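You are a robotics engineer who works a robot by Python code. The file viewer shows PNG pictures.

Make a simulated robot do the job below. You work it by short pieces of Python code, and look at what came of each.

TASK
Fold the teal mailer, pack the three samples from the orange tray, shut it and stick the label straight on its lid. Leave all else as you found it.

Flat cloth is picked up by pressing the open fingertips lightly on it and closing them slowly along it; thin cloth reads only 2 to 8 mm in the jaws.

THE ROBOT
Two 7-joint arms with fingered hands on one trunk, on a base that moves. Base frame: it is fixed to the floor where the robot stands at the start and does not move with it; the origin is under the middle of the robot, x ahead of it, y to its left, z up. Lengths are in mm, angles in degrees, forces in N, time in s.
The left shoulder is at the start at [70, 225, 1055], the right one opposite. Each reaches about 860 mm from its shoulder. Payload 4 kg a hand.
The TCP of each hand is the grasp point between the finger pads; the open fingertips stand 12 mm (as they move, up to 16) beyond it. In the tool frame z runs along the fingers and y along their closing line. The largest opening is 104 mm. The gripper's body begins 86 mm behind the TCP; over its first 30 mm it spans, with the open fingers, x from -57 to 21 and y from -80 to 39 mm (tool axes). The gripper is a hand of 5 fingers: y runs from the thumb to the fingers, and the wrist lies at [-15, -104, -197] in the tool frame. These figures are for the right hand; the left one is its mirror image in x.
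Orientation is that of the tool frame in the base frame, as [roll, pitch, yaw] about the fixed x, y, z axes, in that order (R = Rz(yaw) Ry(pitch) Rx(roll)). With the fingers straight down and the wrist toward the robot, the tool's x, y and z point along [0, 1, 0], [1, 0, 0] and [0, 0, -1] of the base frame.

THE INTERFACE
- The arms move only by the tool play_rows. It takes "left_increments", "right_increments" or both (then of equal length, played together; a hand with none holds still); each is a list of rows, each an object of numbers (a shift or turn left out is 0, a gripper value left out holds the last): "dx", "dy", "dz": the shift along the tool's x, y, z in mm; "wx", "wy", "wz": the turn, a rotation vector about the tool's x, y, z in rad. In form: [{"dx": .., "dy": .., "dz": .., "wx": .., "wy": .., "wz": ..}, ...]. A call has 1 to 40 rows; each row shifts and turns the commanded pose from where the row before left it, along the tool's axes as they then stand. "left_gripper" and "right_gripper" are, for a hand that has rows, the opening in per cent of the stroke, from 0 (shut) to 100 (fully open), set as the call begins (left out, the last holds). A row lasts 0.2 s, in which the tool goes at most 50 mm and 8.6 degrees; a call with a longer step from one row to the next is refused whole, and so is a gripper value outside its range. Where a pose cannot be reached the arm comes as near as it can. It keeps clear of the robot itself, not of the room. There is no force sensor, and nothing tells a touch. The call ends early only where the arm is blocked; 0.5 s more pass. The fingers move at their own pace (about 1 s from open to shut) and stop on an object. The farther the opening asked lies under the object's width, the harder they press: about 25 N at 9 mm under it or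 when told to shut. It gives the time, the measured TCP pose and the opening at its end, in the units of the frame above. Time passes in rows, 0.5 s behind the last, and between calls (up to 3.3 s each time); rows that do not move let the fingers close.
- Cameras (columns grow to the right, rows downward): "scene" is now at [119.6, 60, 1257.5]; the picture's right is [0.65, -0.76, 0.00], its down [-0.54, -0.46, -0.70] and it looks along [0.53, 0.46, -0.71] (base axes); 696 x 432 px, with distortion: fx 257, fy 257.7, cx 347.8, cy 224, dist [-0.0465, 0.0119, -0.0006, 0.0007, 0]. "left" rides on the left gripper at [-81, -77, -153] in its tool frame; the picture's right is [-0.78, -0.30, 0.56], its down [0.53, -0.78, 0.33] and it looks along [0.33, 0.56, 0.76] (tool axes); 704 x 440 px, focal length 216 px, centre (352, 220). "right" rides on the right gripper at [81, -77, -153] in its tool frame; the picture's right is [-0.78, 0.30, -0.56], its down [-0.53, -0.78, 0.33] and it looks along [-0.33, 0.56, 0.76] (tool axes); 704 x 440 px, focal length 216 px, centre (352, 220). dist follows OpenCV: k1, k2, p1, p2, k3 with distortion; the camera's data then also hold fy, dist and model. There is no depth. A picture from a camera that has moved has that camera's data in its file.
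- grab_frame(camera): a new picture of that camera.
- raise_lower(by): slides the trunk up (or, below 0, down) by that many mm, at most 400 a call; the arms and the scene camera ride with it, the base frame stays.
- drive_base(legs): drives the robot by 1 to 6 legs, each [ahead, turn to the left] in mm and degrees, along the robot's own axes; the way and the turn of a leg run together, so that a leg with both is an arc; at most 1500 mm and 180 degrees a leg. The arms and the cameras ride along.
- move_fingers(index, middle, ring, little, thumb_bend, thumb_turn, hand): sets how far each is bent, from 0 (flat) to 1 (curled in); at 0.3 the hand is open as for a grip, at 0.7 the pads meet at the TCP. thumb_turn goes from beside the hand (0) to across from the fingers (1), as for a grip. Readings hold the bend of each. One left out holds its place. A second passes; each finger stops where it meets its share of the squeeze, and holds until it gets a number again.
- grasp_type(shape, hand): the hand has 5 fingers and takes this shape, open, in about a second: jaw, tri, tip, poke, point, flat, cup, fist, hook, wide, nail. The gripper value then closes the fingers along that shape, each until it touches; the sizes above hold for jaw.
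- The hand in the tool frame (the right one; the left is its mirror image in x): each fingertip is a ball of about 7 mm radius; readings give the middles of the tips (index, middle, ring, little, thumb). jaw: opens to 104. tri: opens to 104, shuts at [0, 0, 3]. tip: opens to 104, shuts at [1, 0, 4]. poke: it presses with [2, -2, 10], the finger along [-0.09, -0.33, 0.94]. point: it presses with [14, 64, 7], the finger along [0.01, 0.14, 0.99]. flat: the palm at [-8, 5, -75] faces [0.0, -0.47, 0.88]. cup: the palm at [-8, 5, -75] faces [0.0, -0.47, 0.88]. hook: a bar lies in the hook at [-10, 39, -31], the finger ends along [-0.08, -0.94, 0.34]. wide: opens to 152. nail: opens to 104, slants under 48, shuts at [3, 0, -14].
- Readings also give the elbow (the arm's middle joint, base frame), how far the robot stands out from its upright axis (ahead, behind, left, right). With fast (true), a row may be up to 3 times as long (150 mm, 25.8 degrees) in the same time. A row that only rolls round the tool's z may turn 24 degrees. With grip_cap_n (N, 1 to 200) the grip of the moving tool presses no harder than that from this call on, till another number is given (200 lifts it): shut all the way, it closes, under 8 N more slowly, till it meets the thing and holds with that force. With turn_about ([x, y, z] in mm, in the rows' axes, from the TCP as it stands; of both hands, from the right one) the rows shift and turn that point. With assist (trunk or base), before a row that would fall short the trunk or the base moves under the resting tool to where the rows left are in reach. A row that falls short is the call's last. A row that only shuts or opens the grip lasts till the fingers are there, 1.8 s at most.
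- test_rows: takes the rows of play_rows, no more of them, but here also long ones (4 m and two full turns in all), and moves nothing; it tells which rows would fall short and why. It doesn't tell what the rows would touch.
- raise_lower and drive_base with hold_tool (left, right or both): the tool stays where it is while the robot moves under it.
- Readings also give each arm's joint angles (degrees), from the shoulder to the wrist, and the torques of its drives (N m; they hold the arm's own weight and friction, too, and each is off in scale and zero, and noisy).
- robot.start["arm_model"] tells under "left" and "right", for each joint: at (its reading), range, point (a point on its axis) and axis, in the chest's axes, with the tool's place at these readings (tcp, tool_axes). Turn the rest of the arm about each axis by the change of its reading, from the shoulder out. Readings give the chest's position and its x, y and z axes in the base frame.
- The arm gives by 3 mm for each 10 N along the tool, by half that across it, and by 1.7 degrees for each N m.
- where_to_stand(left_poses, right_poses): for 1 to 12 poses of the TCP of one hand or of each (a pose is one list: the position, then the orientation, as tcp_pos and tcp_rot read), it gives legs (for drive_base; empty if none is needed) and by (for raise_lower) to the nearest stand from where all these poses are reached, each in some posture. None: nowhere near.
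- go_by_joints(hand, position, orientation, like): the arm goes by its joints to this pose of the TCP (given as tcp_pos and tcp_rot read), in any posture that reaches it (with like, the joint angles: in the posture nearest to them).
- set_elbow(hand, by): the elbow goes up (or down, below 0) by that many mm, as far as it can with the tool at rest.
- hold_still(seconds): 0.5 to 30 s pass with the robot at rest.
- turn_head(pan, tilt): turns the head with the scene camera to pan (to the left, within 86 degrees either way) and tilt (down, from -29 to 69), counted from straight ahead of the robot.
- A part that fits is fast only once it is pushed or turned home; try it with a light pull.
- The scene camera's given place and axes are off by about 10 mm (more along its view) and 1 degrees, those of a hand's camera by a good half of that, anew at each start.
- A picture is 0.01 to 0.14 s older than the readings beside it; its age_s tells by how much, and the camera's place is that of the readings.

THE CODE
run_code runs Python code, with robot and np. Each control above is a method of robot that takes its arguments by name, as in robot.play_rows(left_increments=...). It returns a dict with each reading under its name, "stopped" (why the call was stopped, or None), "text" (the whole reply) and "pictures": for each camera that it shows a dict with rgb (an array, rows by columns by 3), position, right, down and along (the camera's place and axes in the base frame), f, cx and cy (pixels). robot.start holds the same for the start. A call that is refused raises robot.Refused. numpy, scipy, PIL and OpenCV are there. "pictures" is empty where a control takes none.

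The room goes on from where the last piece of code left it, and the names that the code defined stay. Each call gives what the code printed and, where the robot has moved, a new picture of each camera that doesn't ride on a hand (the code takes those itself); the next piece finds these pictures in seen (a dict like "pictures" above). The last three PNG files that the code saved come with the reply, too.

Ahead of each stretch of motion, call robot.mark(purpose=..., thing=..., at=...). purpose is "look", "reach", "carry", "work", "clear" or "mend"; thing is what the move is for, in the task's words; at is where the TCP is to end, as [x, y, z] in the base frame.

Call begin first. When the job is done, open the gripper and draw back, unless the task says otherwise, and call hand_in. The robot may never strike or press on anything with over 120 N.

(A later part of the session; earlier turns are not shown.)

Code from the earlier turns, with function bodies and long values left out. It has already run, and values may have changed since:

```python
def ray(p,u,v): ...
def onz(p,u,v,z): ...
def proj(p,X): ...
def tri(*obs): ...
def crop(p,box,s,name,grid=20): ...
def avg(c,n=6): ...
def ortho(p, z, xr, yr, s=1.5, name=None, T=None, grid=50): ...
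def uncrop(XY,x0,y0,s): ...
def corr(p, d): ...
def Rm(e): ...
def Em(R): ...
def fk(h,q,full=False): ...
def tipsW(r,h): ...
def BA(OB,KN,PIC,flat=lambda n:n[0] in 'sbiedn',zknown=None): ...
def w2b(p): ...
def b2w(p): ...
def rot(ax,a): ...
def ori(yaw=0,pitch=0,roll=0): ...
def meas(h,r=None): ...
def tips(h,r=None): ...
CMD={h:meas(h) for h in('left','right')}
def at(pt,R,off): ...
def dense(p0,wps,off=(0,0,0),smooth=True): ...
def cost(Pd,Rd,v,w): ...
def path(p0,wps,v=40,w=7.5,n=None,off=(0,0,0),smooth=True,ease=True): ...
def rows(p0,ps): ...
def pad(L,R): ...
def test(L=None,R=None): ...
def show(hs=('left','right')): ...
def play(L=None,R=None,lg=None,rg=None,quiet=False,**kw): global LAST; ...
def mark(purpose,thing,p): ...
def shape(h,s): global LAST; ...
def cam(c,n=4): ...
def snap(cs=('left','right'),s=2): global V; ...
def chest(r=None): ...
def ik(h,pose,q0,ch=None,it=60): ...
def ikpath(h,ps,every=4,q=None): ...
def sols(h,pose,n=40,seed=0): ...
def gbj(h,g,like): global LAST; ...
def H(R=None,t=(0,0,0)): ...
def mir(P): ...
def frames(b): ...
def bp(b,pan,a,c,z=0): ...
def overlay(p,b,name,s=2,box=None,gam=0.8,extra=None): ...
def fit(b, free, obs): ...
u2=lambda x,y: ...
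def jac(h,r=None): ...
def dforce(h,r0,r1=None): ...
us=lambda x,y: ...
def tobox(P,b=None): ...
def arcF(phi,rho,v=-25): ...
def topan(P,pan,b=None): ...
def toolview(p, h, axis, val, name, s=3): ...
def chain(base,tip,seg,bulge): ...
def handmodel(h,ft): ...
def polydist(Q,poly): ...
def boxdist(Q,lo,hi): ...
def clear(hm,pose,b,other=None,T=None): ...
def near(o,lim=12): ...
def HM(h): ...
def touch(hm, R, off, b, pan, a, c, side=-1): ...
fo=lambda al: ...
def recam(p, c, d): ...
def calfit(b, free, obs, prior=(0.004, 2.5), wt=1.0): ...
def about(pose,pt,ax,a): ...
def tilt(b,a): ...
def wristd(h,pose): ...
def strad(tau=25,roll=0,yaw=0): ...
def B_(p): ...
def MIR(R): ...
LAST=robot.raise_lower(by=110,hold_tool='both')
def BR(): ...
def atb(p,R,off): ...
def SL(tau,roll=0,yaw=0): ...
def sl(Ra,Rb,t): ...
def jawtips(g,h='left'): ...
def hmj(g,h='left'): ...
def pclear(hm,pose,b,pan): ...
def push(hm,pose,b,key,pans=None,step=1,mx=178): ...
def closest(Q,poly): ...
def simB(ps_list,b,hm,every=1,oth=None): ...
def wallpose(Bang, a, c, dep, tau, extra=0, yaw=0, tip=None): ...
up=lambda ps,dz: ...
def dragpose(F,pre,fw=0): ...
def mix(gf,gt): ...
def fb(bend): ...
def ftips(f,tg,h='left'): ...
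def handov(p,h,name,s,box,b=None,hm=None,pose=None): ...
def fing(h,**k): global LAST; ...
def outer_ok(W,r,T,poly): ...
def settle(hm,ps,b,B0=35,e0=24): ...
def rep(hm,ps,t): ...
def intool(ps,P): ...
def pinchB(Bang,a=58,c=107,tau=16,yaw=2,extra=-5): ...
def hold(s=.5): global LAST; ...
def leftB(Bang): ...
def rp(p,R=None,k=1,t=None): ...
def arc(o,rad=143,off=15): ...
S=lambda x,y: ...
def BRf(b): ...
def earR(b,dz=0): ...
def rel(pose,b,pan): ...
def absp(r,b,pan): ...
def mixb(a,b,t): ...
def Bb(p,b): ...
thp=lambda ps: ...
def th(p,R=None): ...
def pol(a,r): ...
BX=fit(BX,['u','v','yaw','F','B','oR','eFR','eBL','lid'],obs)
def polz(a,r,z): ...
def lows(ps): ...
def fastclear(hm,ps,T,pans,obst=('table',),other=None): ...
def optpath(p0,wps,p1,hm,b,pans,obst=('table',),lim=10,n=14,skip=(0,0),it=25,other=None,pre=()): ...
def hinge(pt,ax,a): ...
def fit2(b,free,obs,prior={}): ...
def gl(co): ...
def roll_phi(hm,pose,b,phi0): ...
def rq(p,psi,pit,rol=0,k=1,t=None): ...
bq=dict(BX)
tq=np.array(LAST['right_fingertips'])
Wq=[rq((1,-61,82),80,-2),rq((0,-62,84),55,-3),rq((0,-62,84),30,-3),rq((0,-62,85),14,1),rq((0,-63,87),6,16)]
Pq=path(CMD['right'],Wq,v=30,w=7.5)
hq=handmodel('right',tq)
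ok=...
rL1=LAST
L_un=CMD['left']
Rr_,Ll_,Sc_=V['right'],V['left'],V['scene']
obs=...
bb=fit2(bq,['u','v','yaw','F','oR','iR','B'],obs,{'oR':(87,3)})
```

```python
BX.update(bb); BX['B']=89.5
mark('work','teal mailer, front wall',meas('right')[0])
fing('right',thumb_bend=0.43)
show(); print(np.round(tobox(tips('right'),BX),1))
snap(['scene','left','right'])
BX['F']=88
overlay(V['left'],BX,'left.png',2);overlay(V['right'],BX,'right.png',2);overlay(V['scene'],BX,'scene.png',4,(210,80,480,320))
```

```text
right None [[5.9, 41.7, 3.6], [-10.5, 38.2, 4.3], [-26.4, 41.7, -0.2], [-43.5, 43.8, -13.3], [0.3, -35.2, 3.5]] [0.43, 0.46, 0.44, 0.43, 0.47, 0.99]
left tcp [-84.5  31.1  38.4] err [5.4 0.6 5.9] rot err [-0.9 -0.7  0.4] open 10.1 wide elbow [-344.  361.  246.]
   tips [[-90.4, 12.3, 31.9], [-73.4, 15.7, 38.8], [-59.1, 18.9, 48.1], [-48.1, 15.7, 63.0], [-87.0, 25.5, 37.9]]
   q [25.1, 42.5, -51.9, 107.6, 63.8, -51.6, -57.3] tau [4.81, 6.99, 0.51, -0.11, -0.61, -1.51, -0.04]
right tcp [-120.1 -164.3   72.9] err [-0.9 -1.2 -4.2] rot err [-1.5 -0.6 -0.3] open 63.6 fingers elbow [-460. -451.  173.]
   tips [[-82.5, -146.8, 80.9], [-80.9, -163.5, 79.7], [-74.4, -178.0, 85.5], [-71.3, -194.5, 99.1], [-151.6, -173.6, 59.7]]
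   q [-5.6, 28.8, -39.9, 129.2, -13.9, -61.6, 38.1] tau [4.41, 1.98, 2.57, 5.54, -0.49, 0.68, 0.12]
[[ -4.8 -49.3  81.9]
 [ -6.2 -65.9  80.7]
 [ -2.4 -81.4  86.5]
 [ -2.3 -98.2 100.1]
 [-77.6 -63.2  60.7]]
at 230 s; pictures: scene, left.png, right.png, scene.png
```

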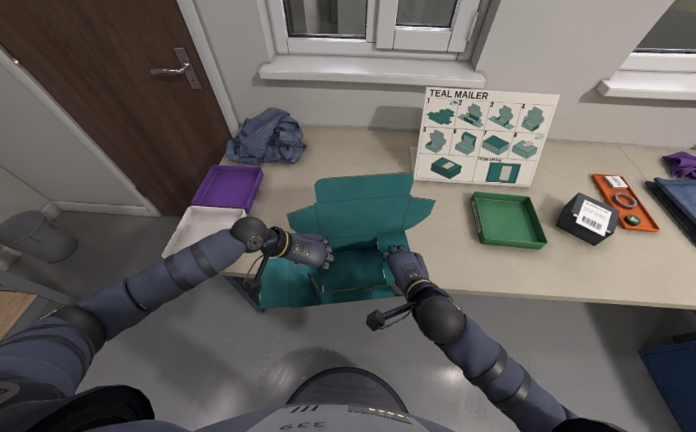

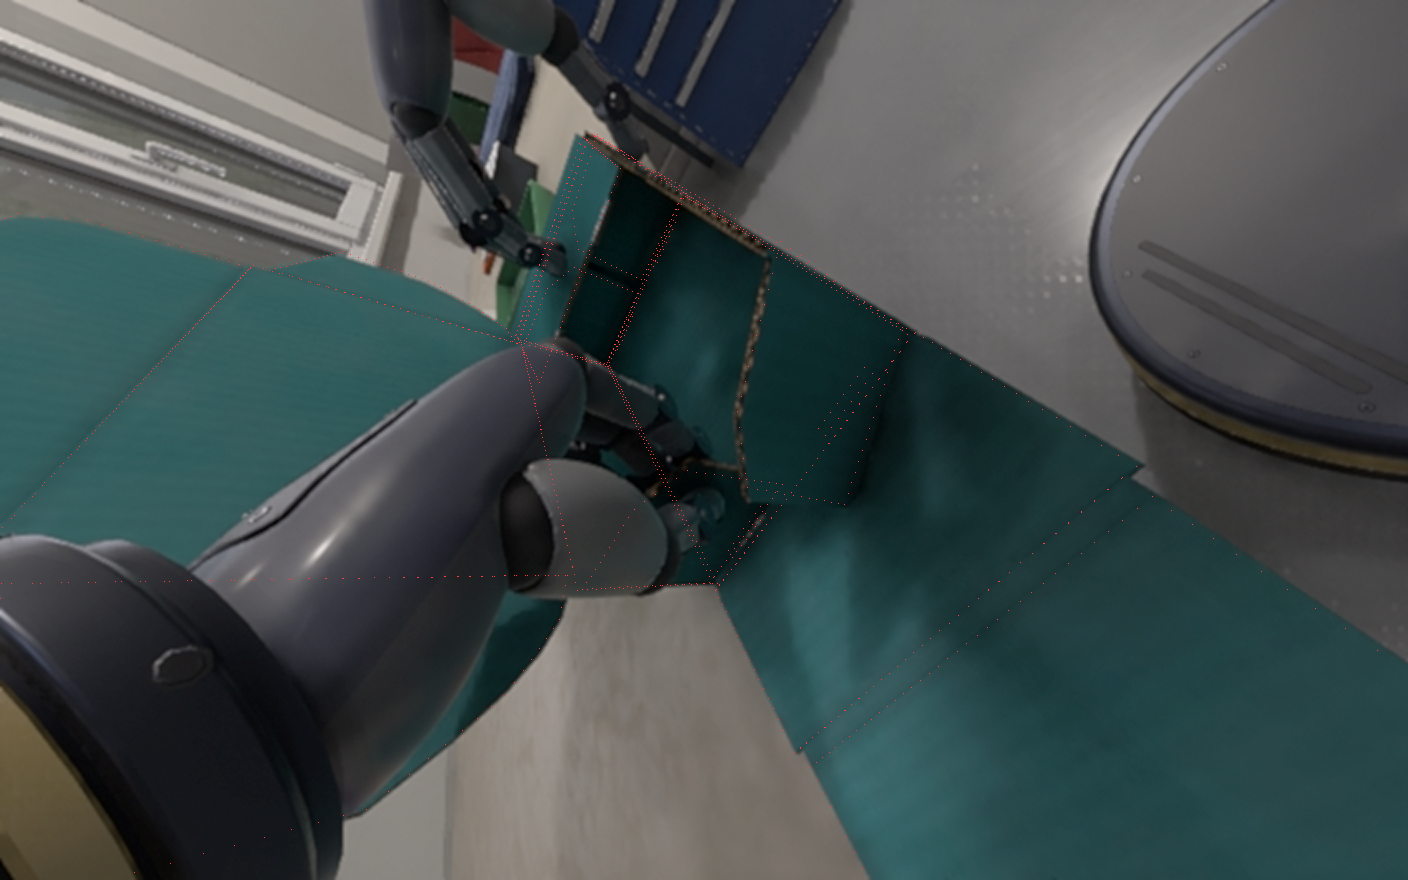

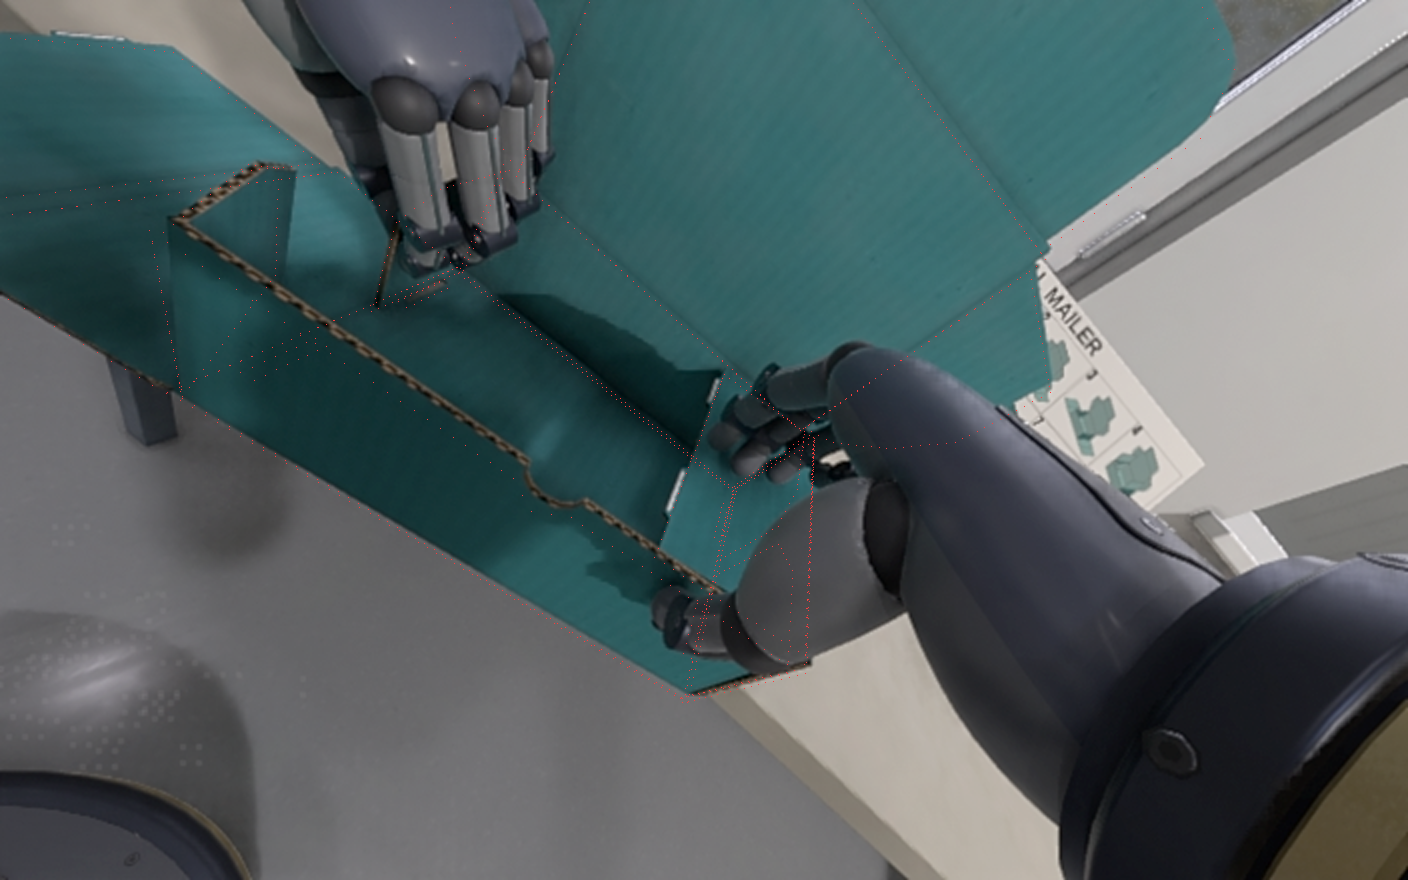

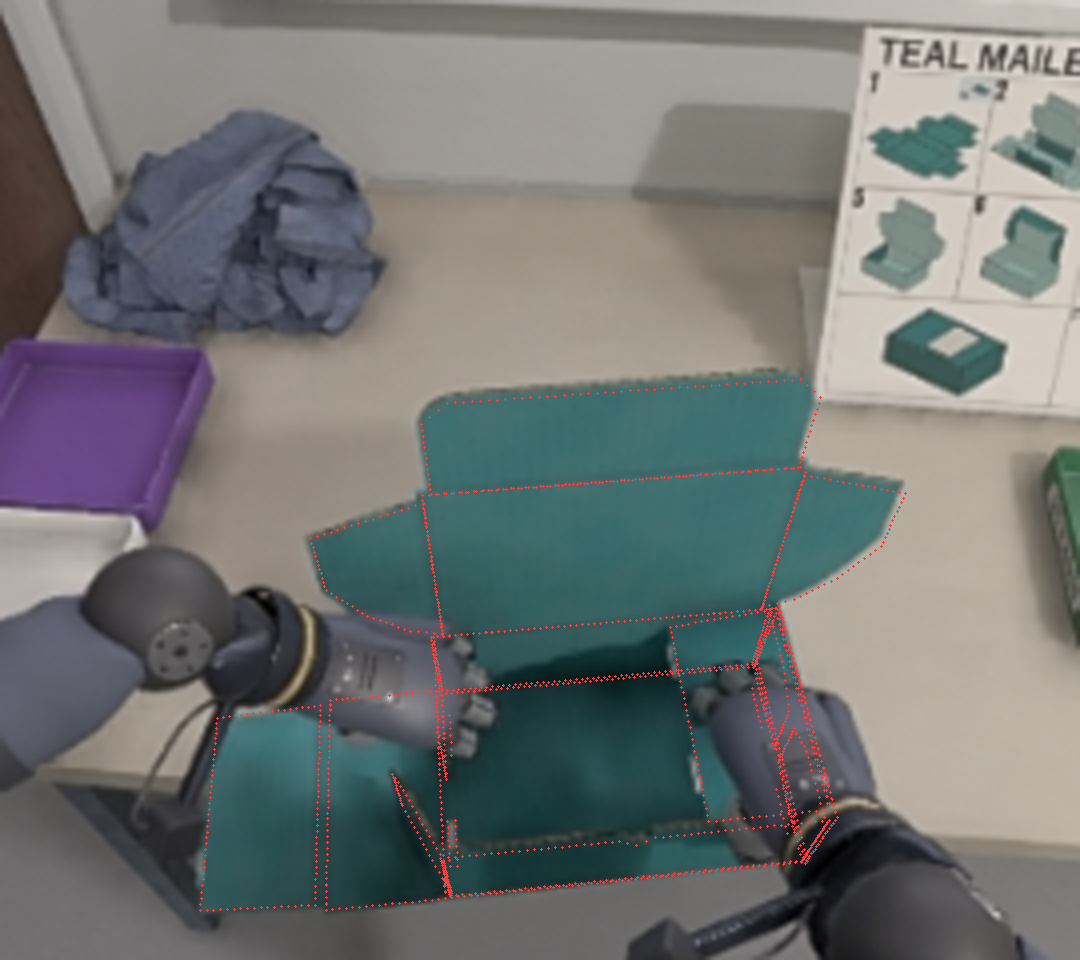

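```python
Rr_,Ll_,Sc_=V['right'],V['left'],V['scene']
obs=[(Rr_,'F',-152,117,-1.5,u2(174,218)),(Rr_,'iR',70,-278,-3,u2(725,372)),(Rr_,'lid',302,-109,0,u2(1050,242)),(Rr_,'base',-76.5,120,-3,u2(175,392)),(Rr_,'base',-76.5,-120,-3,u2(688,693)),(Rr_,'iL',70,278,0,u2(172,46)),(Rr_,'eBL',80,188,-1.5,u2(378,306)),(Rr_,'F',-142,0,-1.5,u2(553,503)),(Rr_,'F',-152,-117,-1.5,u2(810,660)),
(Ll_,'F',-152,117,-1.5,u2(770,253)),(Ll_,'oL',-77,197,0,u2(1143,466)),(Ll_,'oL',77,197,0,u2(797,752)),(Ll_,'base',-76.5,120,0,u2(912,331)),(Ll_,'F',-152,-117,-1.5,u2(586,134)),
(Sc_,'dL',271,176,0,S(307,537)),(Sc_,'dR',271,-176,0,S(905,483)),(Sc_,'iL',-70,278,0,S(200,911))]
bb=fit2(BX,['u','v','yaw','F','iR','B'],obs)
BX.update(bb)
tq=np.array(LAST['right_fingertips']); hq=handmodel('right',tq)
print(np.round(tobox(tips('right'),BX),1))
CMD['right']=(meas('right')[0]+np.array([0,0,-0.5]),meas('right')[1])
T0=tobox(tips('right'),BX)[4]
bq=dict(BX); bq.update(oR=89,F=91)
for psi,pit,rol,T in [(6,16,0,T0),(5,8,-5,T0),(2,0,-12,T0),(-3,-6,-19,T0),(-9,-10,-25,T0),(-15,-12,-28,T0),(-20,-13,-30,T0),(-23,-13,-30,T0),(-25,-13,-30,T0)]:
    p=rq(T,psi,pit,rol,k=4)
    ph,d=roll_phi(hq,p,bq,85); b_=dict(bq); b_['sR']=b_['iR']=ph/2
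    print(psi,pit,rol,'phi',ph,d[1],np.round(d[2]),np.round(tobox((p[1]@tq.T).T+p[0],BX)[:4]).tolist(),near(clear(hq,p,b_),5))
```

```text
{'u': -84.8, 'v': -97.2, 'yaw': 11.0, 'F': 91.6, 'iR': 52.9, 'B': 88.8} res [5.6 0.7 8.2 2.9 2.4 2.5 4.  6.7 7.3 1.7 5.5 1.6 1.5 5.1 0.7 1.2 0.2]
[[ -7.2 -49.1  81.9]
 [ -8.8 -65.8  80.7]
 [ -5.2 -81.3  86.5]
 [ -5.3 -98.1 100.1]
 [-80.2 -62.3  60.7]]
6 16 0 phi 101 middleT [  -9. -254.  -10.] [[-7.0, -49.0, 82.0], [-9.0, -66.0, 80.0], [-5.0, -81.0, 85.0], [-5.0, -98.0, 99.0]] {'F': (-4.3, 'thumbT'), 'iR': (0.4, 'middleT')}
5 8 -5 phi 111 middleT [  -7. -253.  -10.] [[-5.0, -50.0, 71.0], [-7.0, -67.0, 71.0], [-3.0, -82.0, 77.0], [-1.0, -98.0, 92.0]] {'F': (-4.3, 'thumbT'), 'iR': (0.3, 'middleT')}
2 0 -12 phi 123 ringT [  -2. -235.  -10.] [[-3.0, -54.0, 59.0], [-6.0, -70.0, 62.0], [-2.0, -85.0, 70.0], [0.0, -99.0, 86.0]] {'F': (-4.3, 'thumbT'), 'iR': (-0.1, 'ringT')}
-3 -6 -19 phi 137 ringT [  -4. -231.  -10.] [[-4.0, -61.0, 51.0], [-8.0, -77.0, 56.0], [-4.0, -90.0, 65.0], [-0.0, -102.0, 82.0]] {'F': (-4.3, 'thumbT'), 'sR': (4.6, 'littleT'), 'iR': (-0.1, 'ringT')}
-9 -10 -25 phi 174 littleT [  -3. -201.   -9.] [[-5.0, -69.0, 45.0], [-10.0, -84.0, 52.0], [-6.0, -97.0, 62.0], [-3.0, -108.0, 80.0]] {'F': (-4.3, 'thumbT'), 'sR': (-0.5, 'littleT'), 'iR': (-0.5, 'littleT')}
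-15 -12 -28 phi 184 littleT [  -6. -201.   -2.] [[-7.0, -77.0, 42.0], [-12.0, -91.0, 50.0], [-10.0, -104.0, 60.0], [-6.0, -114.0, 79.0]] {'F': (-4.6, 'thumb3'), 'eFR': (4.9, 'ringT'), 'oR': (-0.3, 'littleT'), 'sR': (-4.9, 'littleT'), 'iR': (-4.9, 'littleT')}
-20 -13 -30 phi 184 littleT [ -10. -201.    3.] [[-9.0, -83.0, 41.0], [-15.0, -96.0, 49.0], [-14.0, -109.0, 60.0], [-10.0, -119.0, 78.0]] {'F': (-5.5, 'thumb3'), 'eFR': (-0.7, 'ringT'), 'oR': (-4.8, 'littleT'), 'sR': (-5.5, 'littleT'), 'iR': (-2.8, 'littleT')}
-23 -13 -30 phi 184 ring2 [  -1. -209.   -5.] [[-10.0, -87.0, 41.0], [-17.0, -100.0, 49.0], [-16.0, -113.0, 60.0], [-13.0, -123.0, 78.0]] {'F': (-5.9, 'thumb3'), 'eFR': (-4.1, 'ringT'), 'oR': (-5.2, 'littleT'), 'sR': (-5.2, 'littleT'), 'iR': (-6.2, 'ring2')}
-25 -13 -30 phi 184 ring2 [  -3. -209.   -2.] [[-11.0, -89.0, 41.0], [-18.0, -102.0, 49.0], [-18.0, -115.0, 60.0], [-15.0, -125.0, 78.0]] {'F': (-6.2, 'thumb3'), 'eFR': (-6.3, 'ringT'), 'oR': (-3.8, 'littleT'), 'sR': (-7.7, 'ring2'), 'iR': (-8.9, 'ring2')}
at 230 s; pictures: none, as the robot has not moved
```

```python
def rollpose(phi,psi,pit,rol,k,r,hm=None,t=None):
    hm=hq if hm is None else hm; t=tq if t is None else t
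    b_=dict(bq); b_['sR']=b_['iR']=phi/2
    R=BR()@ori(psi,pit,rol)
    c=tobox(bp(b_,'iR',-4,-(204+r),-3-7),BX)
    p=(B_(c)-R@t[k],R)
    n=bp(b_,'iR',0,-240,-1)-bp(b_,'iR',0,-240,0)
    for _ in range(6):
        d=pclear(hm,p,b_,'iR')[0]; p=(p[0]-n*d,R)
        d=pclear(hm,p,b_,'F')[0]; p=(p[0]+BR()[:,0]*(d+3.5),R)
    return p,b_
RS=[]
for a_ in [(103,6,15,0,1,50),(115,4,8,-7,1,55),(130,2,1,-13,2,44),(145,0,-4,-15,2,48),(158,-2,-8,-14,3,33),(168,-3,-10,-13,3,35),(178,-4,-10,-12,3,37)]:
    p,b_=rollpose(*a_); RS.append(p)
    print(a_[0],np.round(tobox((p[1]@tq.T).T+p[0],BX)).astype(int).tolist(),near(clear(hq,p,b_,other=(HM('left'),meas('left'))) if False else clear(hq,p,b_),9))
PR=path(CMD['right'],RS[1:],v=9,w=4); print(len(PR)); test(R=PR)
```

```text
103 [[-8, -49, 79], [-9, -65, 78], [-5, -81, 83], [-5, -98, 96], [-81, -62, 60]] {'F': (-3.5, 'thumbT'), 'iR': (0.0, 'middleT')}
115 [[-5, -45, 64], [-8, -62, 65], [-4, -77, 72], [-3, -92, 87], [-81, -56, 54]] {'F': (-3.5, 'thumbT'), 'iR': (0.0, 'middleT')}
130 [[-4, -45, 47], [-7, -61, 49], [-4, -76, 57], [-1, -89, 74], [-81, -53, 47]] {'F': (-3.5, 'thumbT'), 'iR': (0.0, 'ringT')}
145 [[-5, -49, 32], [-8, -65, 36], [-4, -79, 44], [-1, -92, 61], [-81, -54, 39]] {'F': (-3.5, 'thumbT'), 'iR': (-0.0, 'littleT')}
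158 [[-5, -50, 22], [-9, -66, 26], [-5, -80, 33], [-1, -94, 50], [-81, -53, 34]] {'F': (-3.5, 'thumbT'), 'iR': (0.0, 'littleT')}
168 [[-7, -54, 17], [-11, -70, 21], [-7, -84, 28], [-2, -98, 44], [-83, -55, 32]] {'F': (-3.5, 'thumb2'), 'iR': (0.0, 'littleT')}
178 [[-8, -59, 13], [-12, -75, 16], [-8, -90, 23], [-4, -104, 39], [-83, -59, 28]] {'base': (6.2, 'indexT'), 'F': (-3.5, 'thumb2'), 'eFR': (4.6, 'littleT'), 'eBR': (7.7, 'little2'), 'oR': (8.3, 'littleT'), 'sR': (5.6, 'little1'), 'iR': (-0.0, 'littleT'), 'table': (8.7, 'indexT')}
10
10 rows: every row is in reach
right fingertips at the last pose, as now bent (base frame): [[547.0, 202.0, 798.0], [550.0, 187.0, 802.0], [561.0, 174.0, 809.0], [571.0, 164.0, 824.0], [479.0, 167.0, 813.0]]
at 230 s; pictures: scene
```

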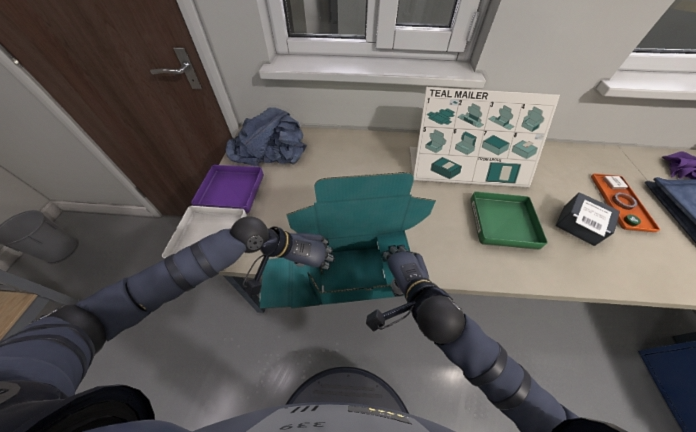

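```python
mark('work','teal mailer, right inner wall',RS[2][0])
rR1=LAST
play(R=path(CMD['right'],RS[1:2],n=3),quiet=True); show(['right'])
e_=meas('right')[0]-CMD['right'][0]
if e_[2]<5:
    play(R=path(CMD['right'],RS[2:5],v=9,w=4),quiet=True); show()
    BX.update(sR=79,iR=79,oR=89)
dforce('right',rR1); print(np.round(tobox(tips('right'),BX),1)); print(LAST['right_fingertips'])
snap(['scene','left','right'])
overlay(V['left'],BX,'left.png',5,(220,30,420,220));overlay(V['right'],BX,'right.png',2);overlay(V['scene'],BX,'scene.png',4,(210,80,480,320))
```

```text
right tcp [-121.5 -158.9   64.1] err [-1.1 -0.3  2.7] rot err [-0.1 -0.1 -0. ] open 63.1 fingers elbow [-435. -418.  157.]
   tips [[-82.5, -142.9, 65.7], [-83.4, -159.4, 66.3], [-75.4, -173.7, 73.3], [-71.4, -188.5, 88.6], [-154.7, -168.0, 55.7]]
   q [-0.7, 22.2, -42.7, 126.2, -14.7, -75.9, 33.4] tau [5.12, 1.22, 2.55, 4.82, -0.6, 0.58, 0.16]
left tcp [-84.4  31.3  38.5] err [5.4 0.8 6. ] rot err [-0.8 -0.8  0.5] open 10.1 wide elbow [-344.  361.  246.]
   tips [[-90.4, 12.5, 32.0], [-73.3, 15.9, 38.9], [-59.0, 19.1, 48.2], [-48.1, 15.9, 63.1], [-86.9, 25.6, 38.0]]
   q [25.2, 42.5, -51.9, 107.6, 63.9, -51.6, -57.3] tau [4.36, 7.29, 0.23, -0.01, -0.59, -1.69, 0.0]
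right tcp [-119.9 -156.9   33.8] err [-0.1  1.3  2. ] rot err [ 0.1 -0.2  0.5] open 68.9 fingers elbow [-400. -355.  149.]
   tips [[-80.6, -145.4, 23.3], [-82.5, -161.5, 27.2], [-74.1, -175.2, 34.7], [-67.5, -187.7, 51.0], [-160.8, -166.1, 37.1]]
   q [6.6, 12.2, -43.0, 115.2, -13.2, -94.0, 27.9] tau [5.99, 0.16, 2.26, 4.56, -0.86, 0.36, 0.16]
right dF on hand [ 0.1  0.3 -1.9] dtau [ 1.58 -1.82 -0.31 -0.98 -0.37 -0.32  0.04]
[[ -5.1 -48.2  24.3]
 [-10.  -63.5  28.2]
 [ -4.3 -78.6  35.7]
 [ -0.3 -92.2  52. ]
 [-87.7 -53.1  38.1]]
[[5.9, 41.7, 3.6], [-9.9, 36.7, 4.2], [-26.4, 41.7, -0.2], [-43.5, 43.8, -13.3], [-1.6, -41.9, 2.9]]
at 234 s; pictures: scene, left.png, right.png, scene.png
```

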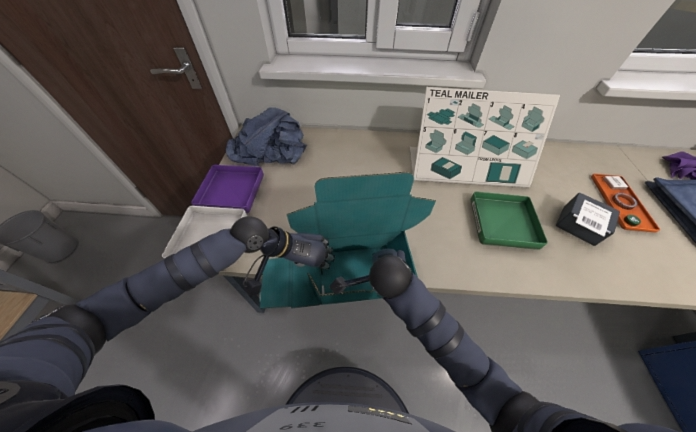

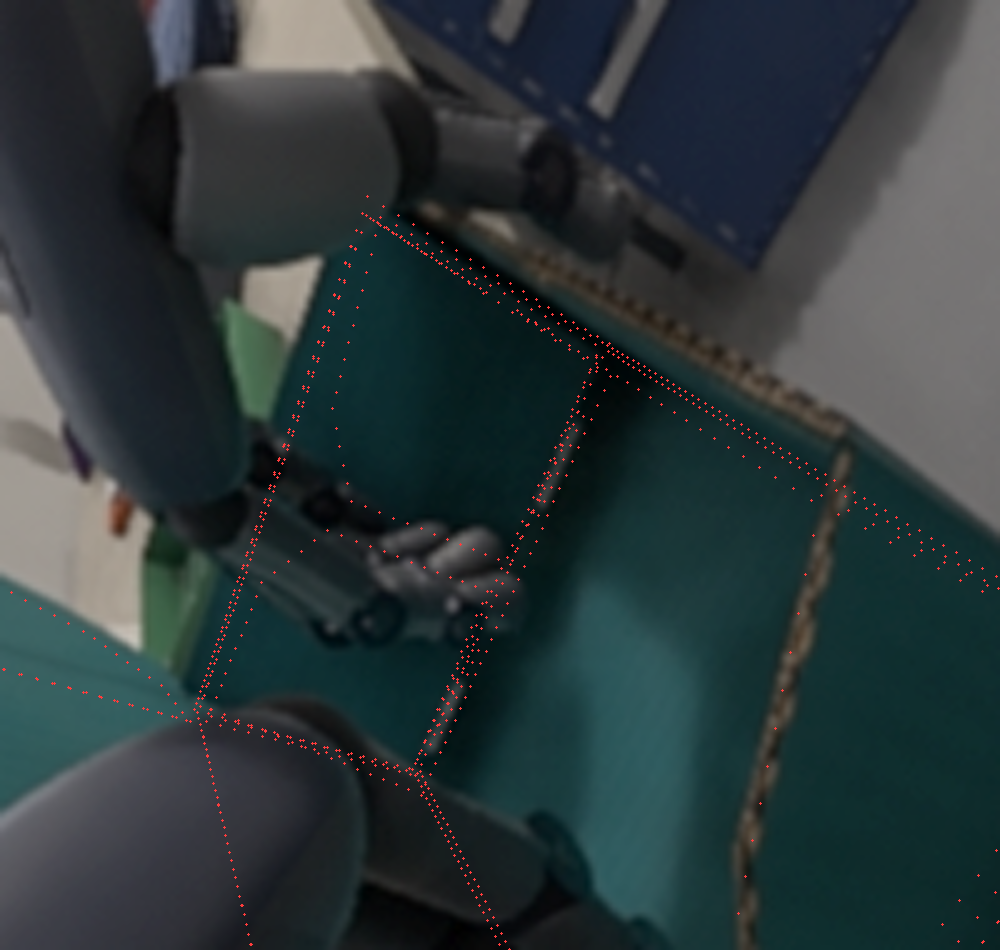

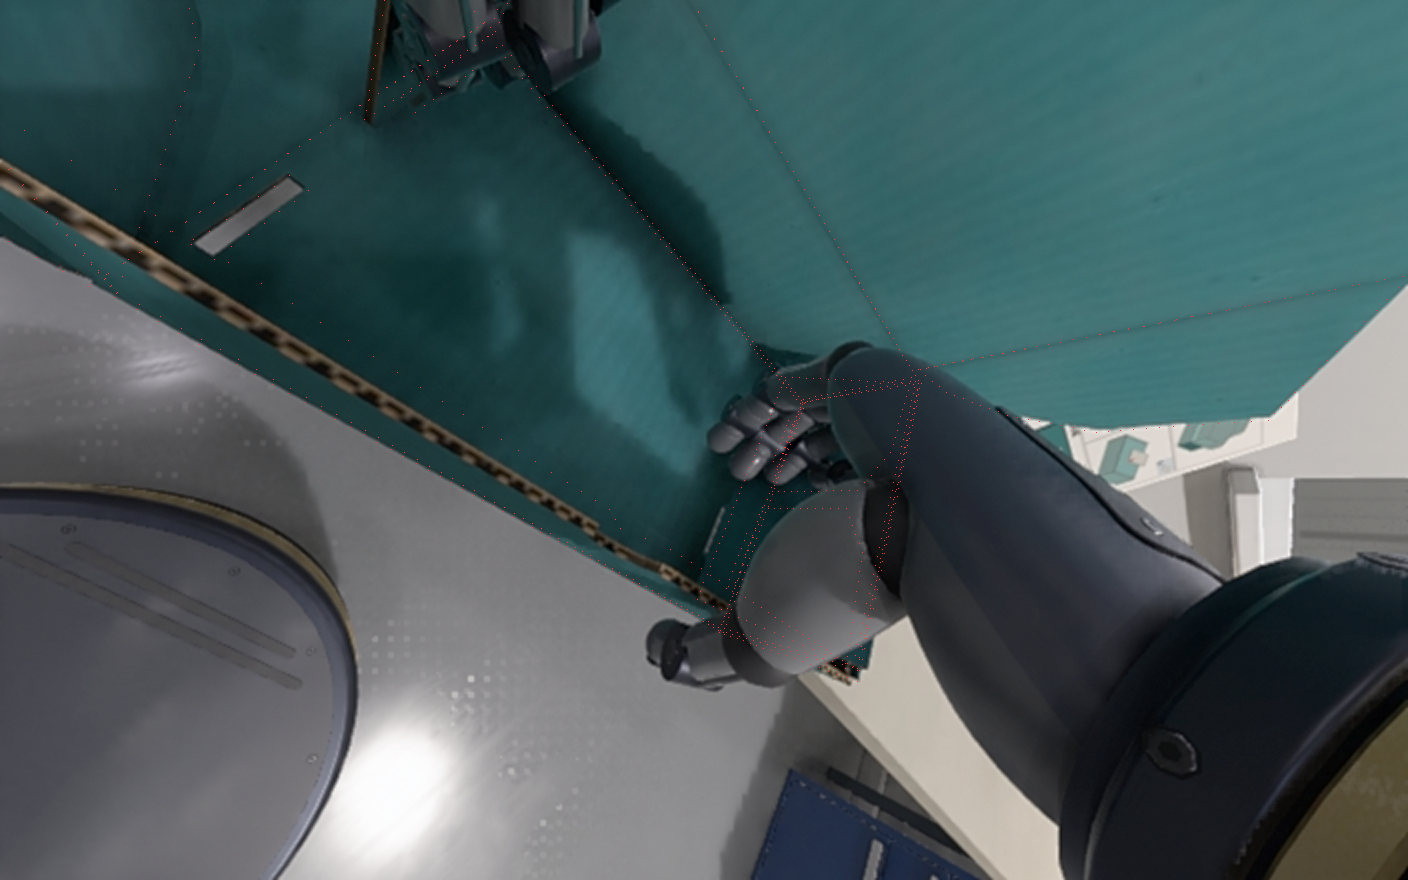

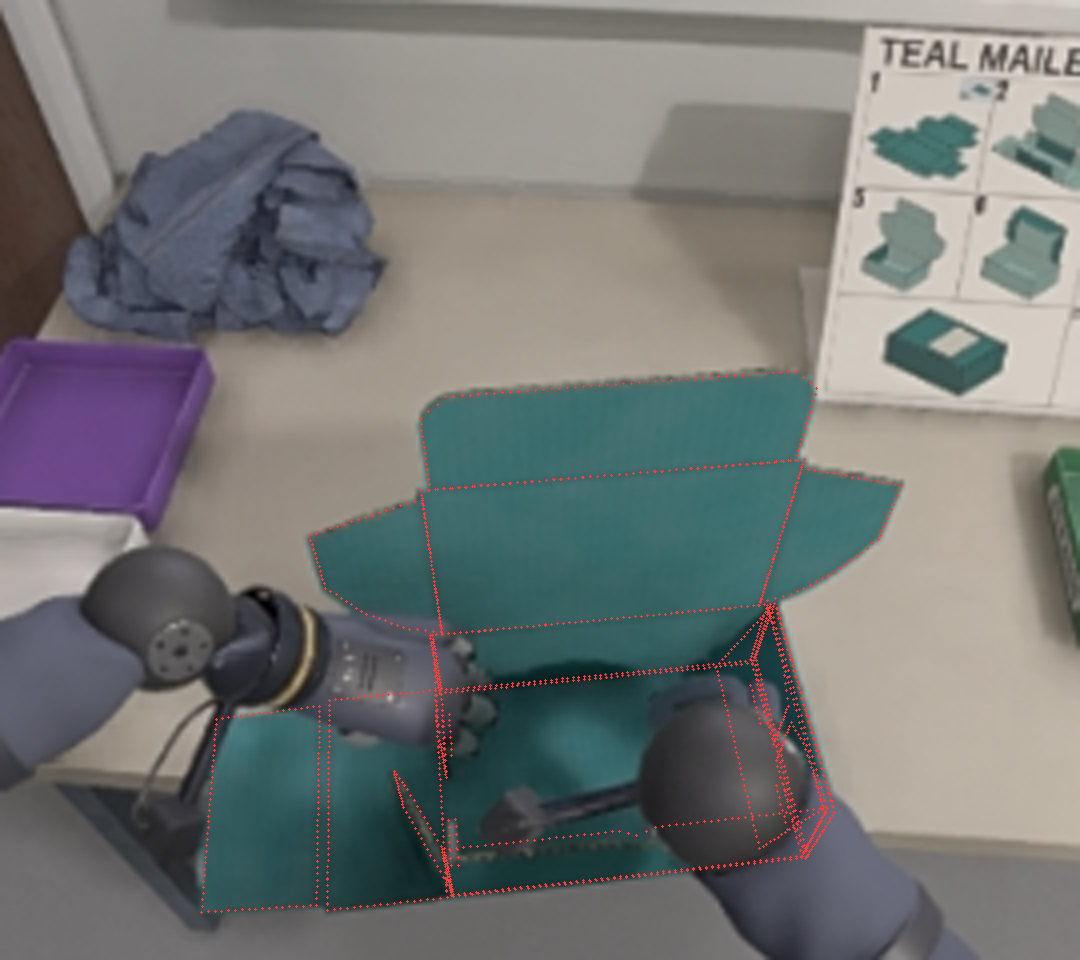

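```python
fing('right',thumb_bend=0.44)
tq2=np.array(LAST['right_fingertips'])
pa=(RS[5][0]+np.array([0,0,1.]),RS[5][1]); pb=(RS[6][0]+np.array([0,0,2.]),RS[6][1])
play(R=path(CMD['right'],[pa,pb],n=5),quiet=True); show(['right'])
BX.update(sR=87,iR=87,oR=89,F=88)
dforce('right',rR1); print(np.round(tobox(tips('right'),BX),1)); print(LAST['right_fingertips'])
snap(['scene','left','right'])
overlay(V['left'],BX,'left.png',5,(220,30,420,220));overlay(V['right'],BX,'right.png',2);overlay(V['scene'],BX,'scene.png',4,(210,80,480,320))
```

```text
right None [[5.9, 41.7, 3.6], [-9.9, 36.7, 4.2], [-26.4, 41.7, -0.2], [-41.9, 44.7, -13.4], [-1.5, -46.7, 2.8]] [0.43, 0.47, 0.44, 0.43, 0.42, 0.99]
right tcp [-119.5 -164.9   27. ] err [0.9 1.3 0.9] rot err [-0.2 -0.6  0.1] open 68.5 fingers elbow [-399. -359.  148.]
   tips [[-80.0, -155.0, 15.5], [-82.6, -171.0, 19.0], [-74.5, -185.3, 25.9], [-68.6, -196.1, 41.1], [-159.9, -170.8, 31.2]]
   q [6.0, 12.2, -40.4, 114.3, -11.2, -93.9, 28.9] tau [6.16, 0.43, 2.74, 4.85, -0.81, 0.05, 0.18]
right dF on hand [ 1.4  1.2 -3.5] dtau [ 1.75 -1.55  0.17 -0.69 -0.32 -0.63  0.06]
[[  -6.3  -57.6   16.5]
 [ -11.9  -72.8   20. ]
 [  -6.7  -88.4   26.9]
 [  -3.  -100.2   42.1]
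 [ -87.8  -57.9   32.2]]
[[5.9, 41.7, 3.6], [-9.9, 36.7, 4.2], [-26.4, 41.7, -0.2], [-41.0, 43.7, -13.1], [-0.3, -41.0, 2.6]]
at 237 s; pictures: scene, left.png, right.png, scene.png
```

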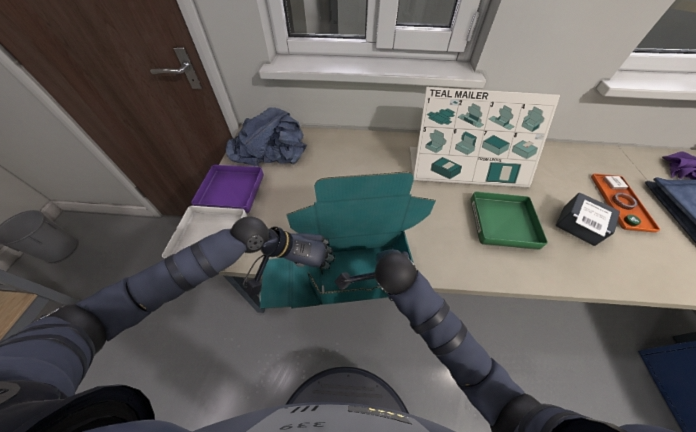

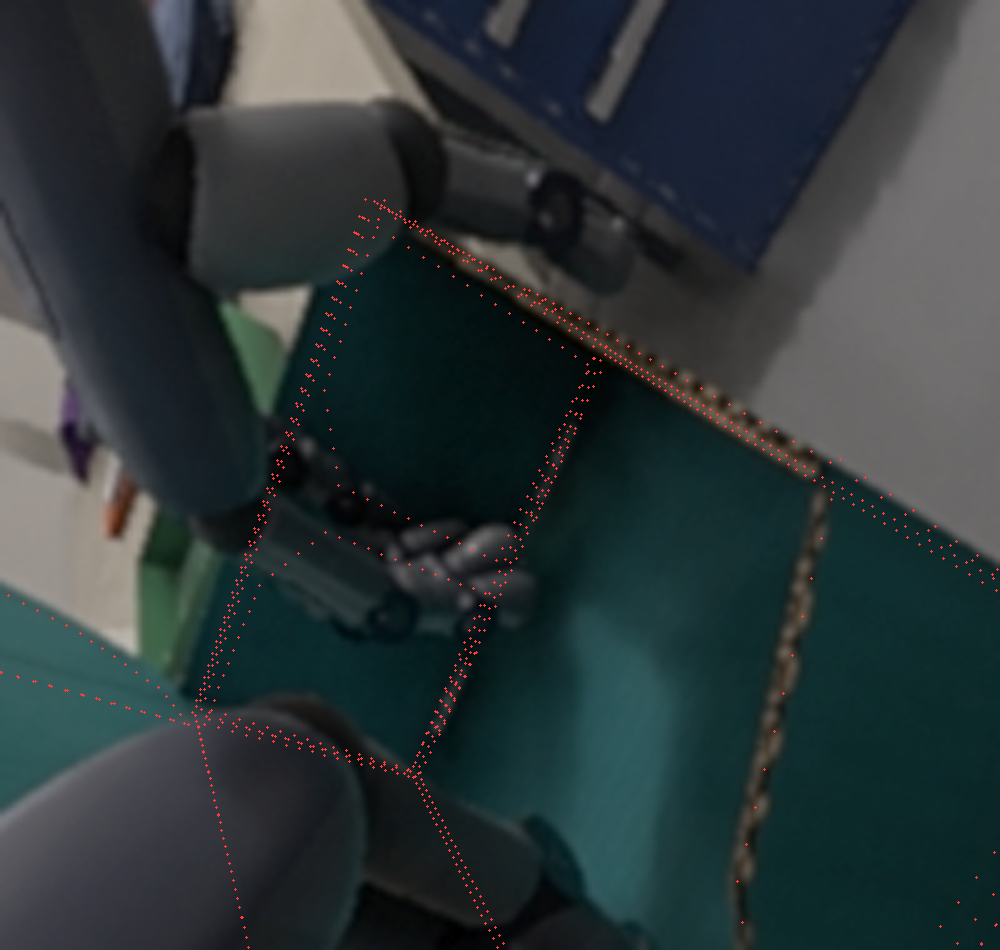

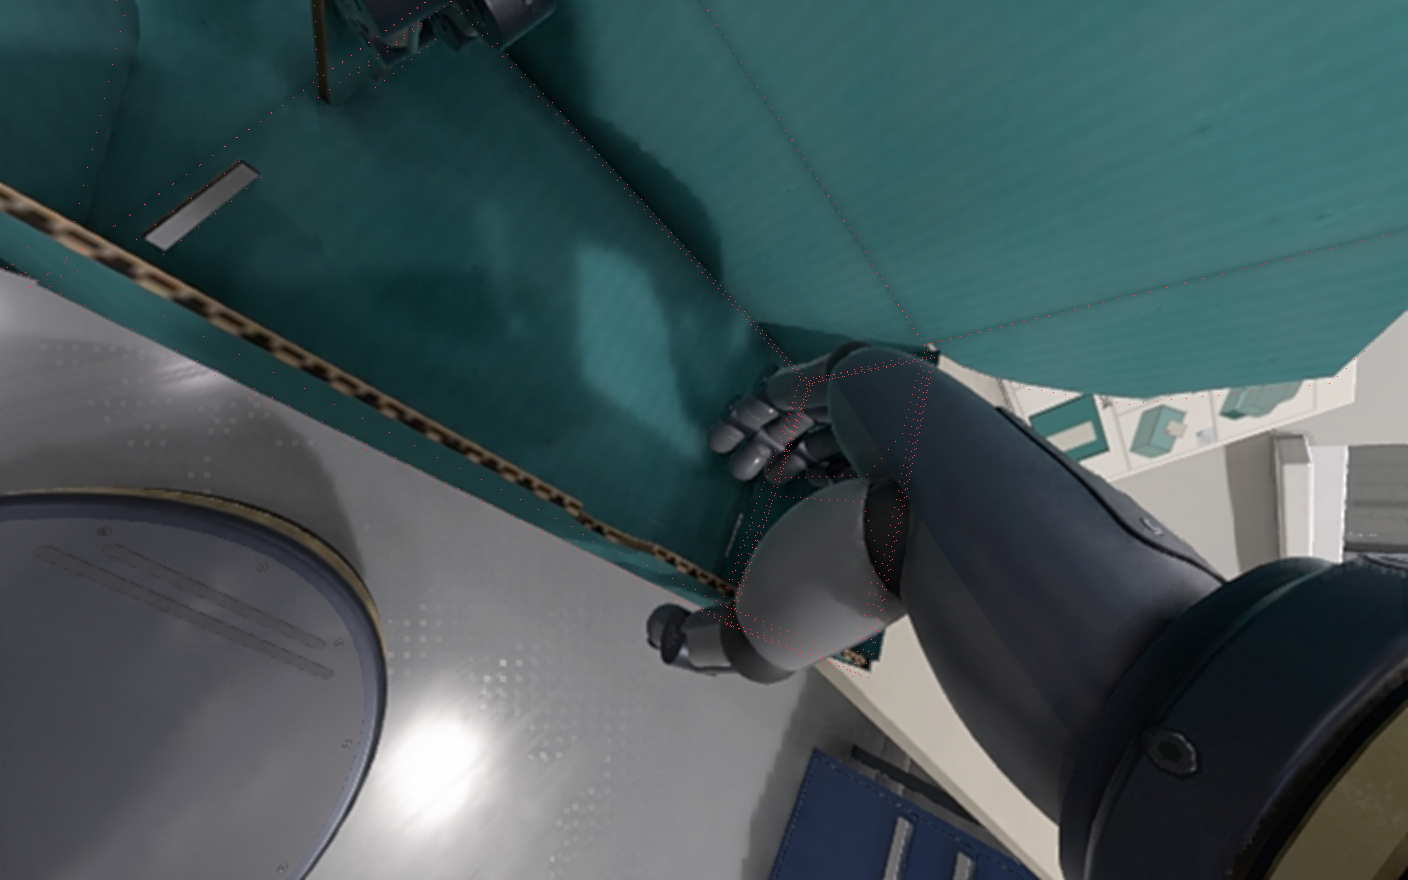

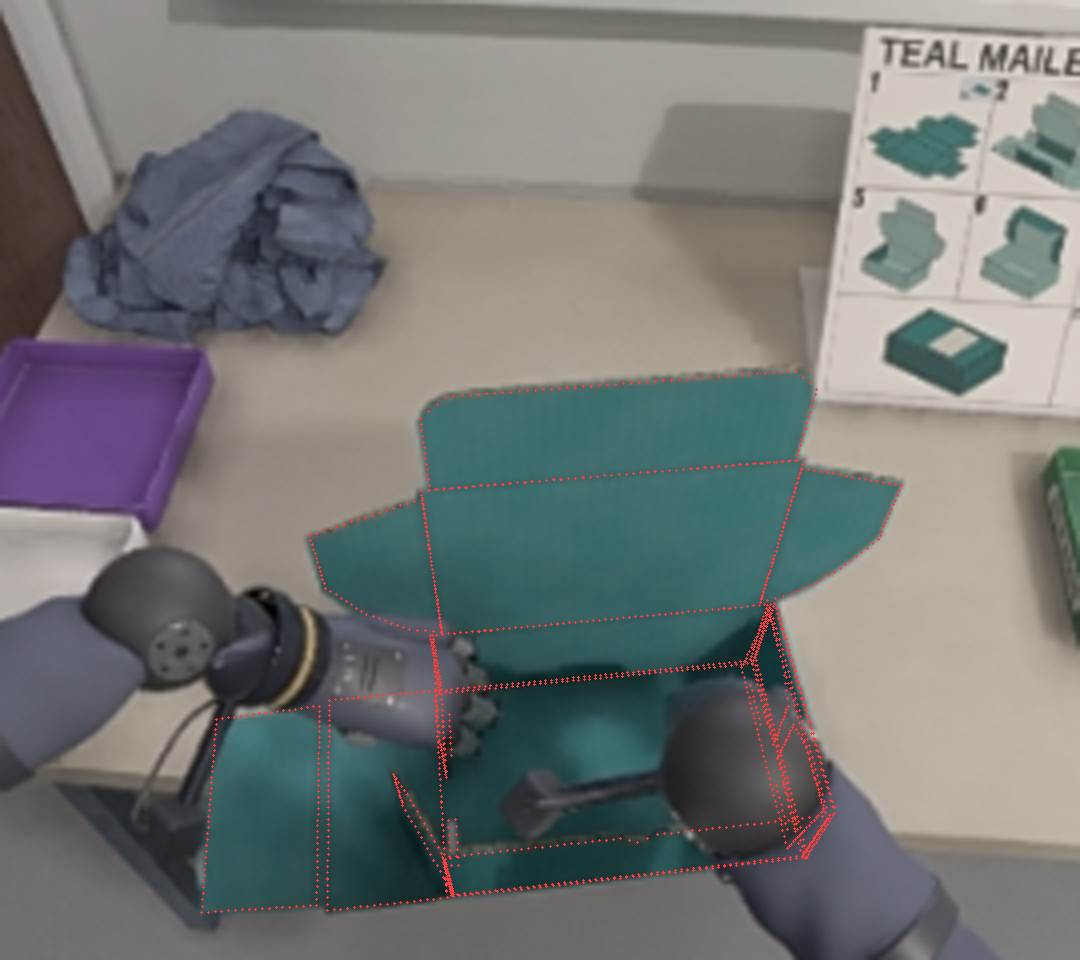

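```python
def enh(p,box,s,name,gain=3.0,gam=0.7,pts=()):
    import PIL.Image as I, PIL.ImageDraw as D
    im=np.array(p['rgb'])[box[1]:box[3],box[0]:box[2]].astype(float)/255
    im=np.clip((im*gain),0,1)**gam
    im=I.fromarray((im*255).astype(np.uint8)).resize(((box[2]-box[0])*s,(box[3]-box[1])*s),I.BICUBIC)
    d=D.Draw(im)
    for X,col in pts:
        q=np.array(proj(p,X)).ravel(); x,y=(q[0]-box[0]+.5)*s,(q[1]-box[1]+.5)*s; d.ellipse([x-3,y-3,x+3,y+3],outline=col)
    for x in range((box[0]//10+1)*10,box[2],10): d.text(((x-box[0]+.5)*s-8,0),str(x),fill='yellow')
    for y in range((box[1]//10+1)*10,box[3],10): d.text((0,(y-box[1]+.5)*s-5),str(y),fill='yellow')
    im.save(name)
def slotpts(sg=-1): return [(B_((u_,sg*v_,0)),'red') for u_ in(-55,-25,25,55) for v_ in (110.5,116.5)]
enh(V['right'],(330,140,480,320),6,'a.png',pts=slotpts())
enh(V['left'],(240,60,380,200),7,'b.png',pts=slotpts())
```

```text
at 237 s; pictures: a.png, b.png
```

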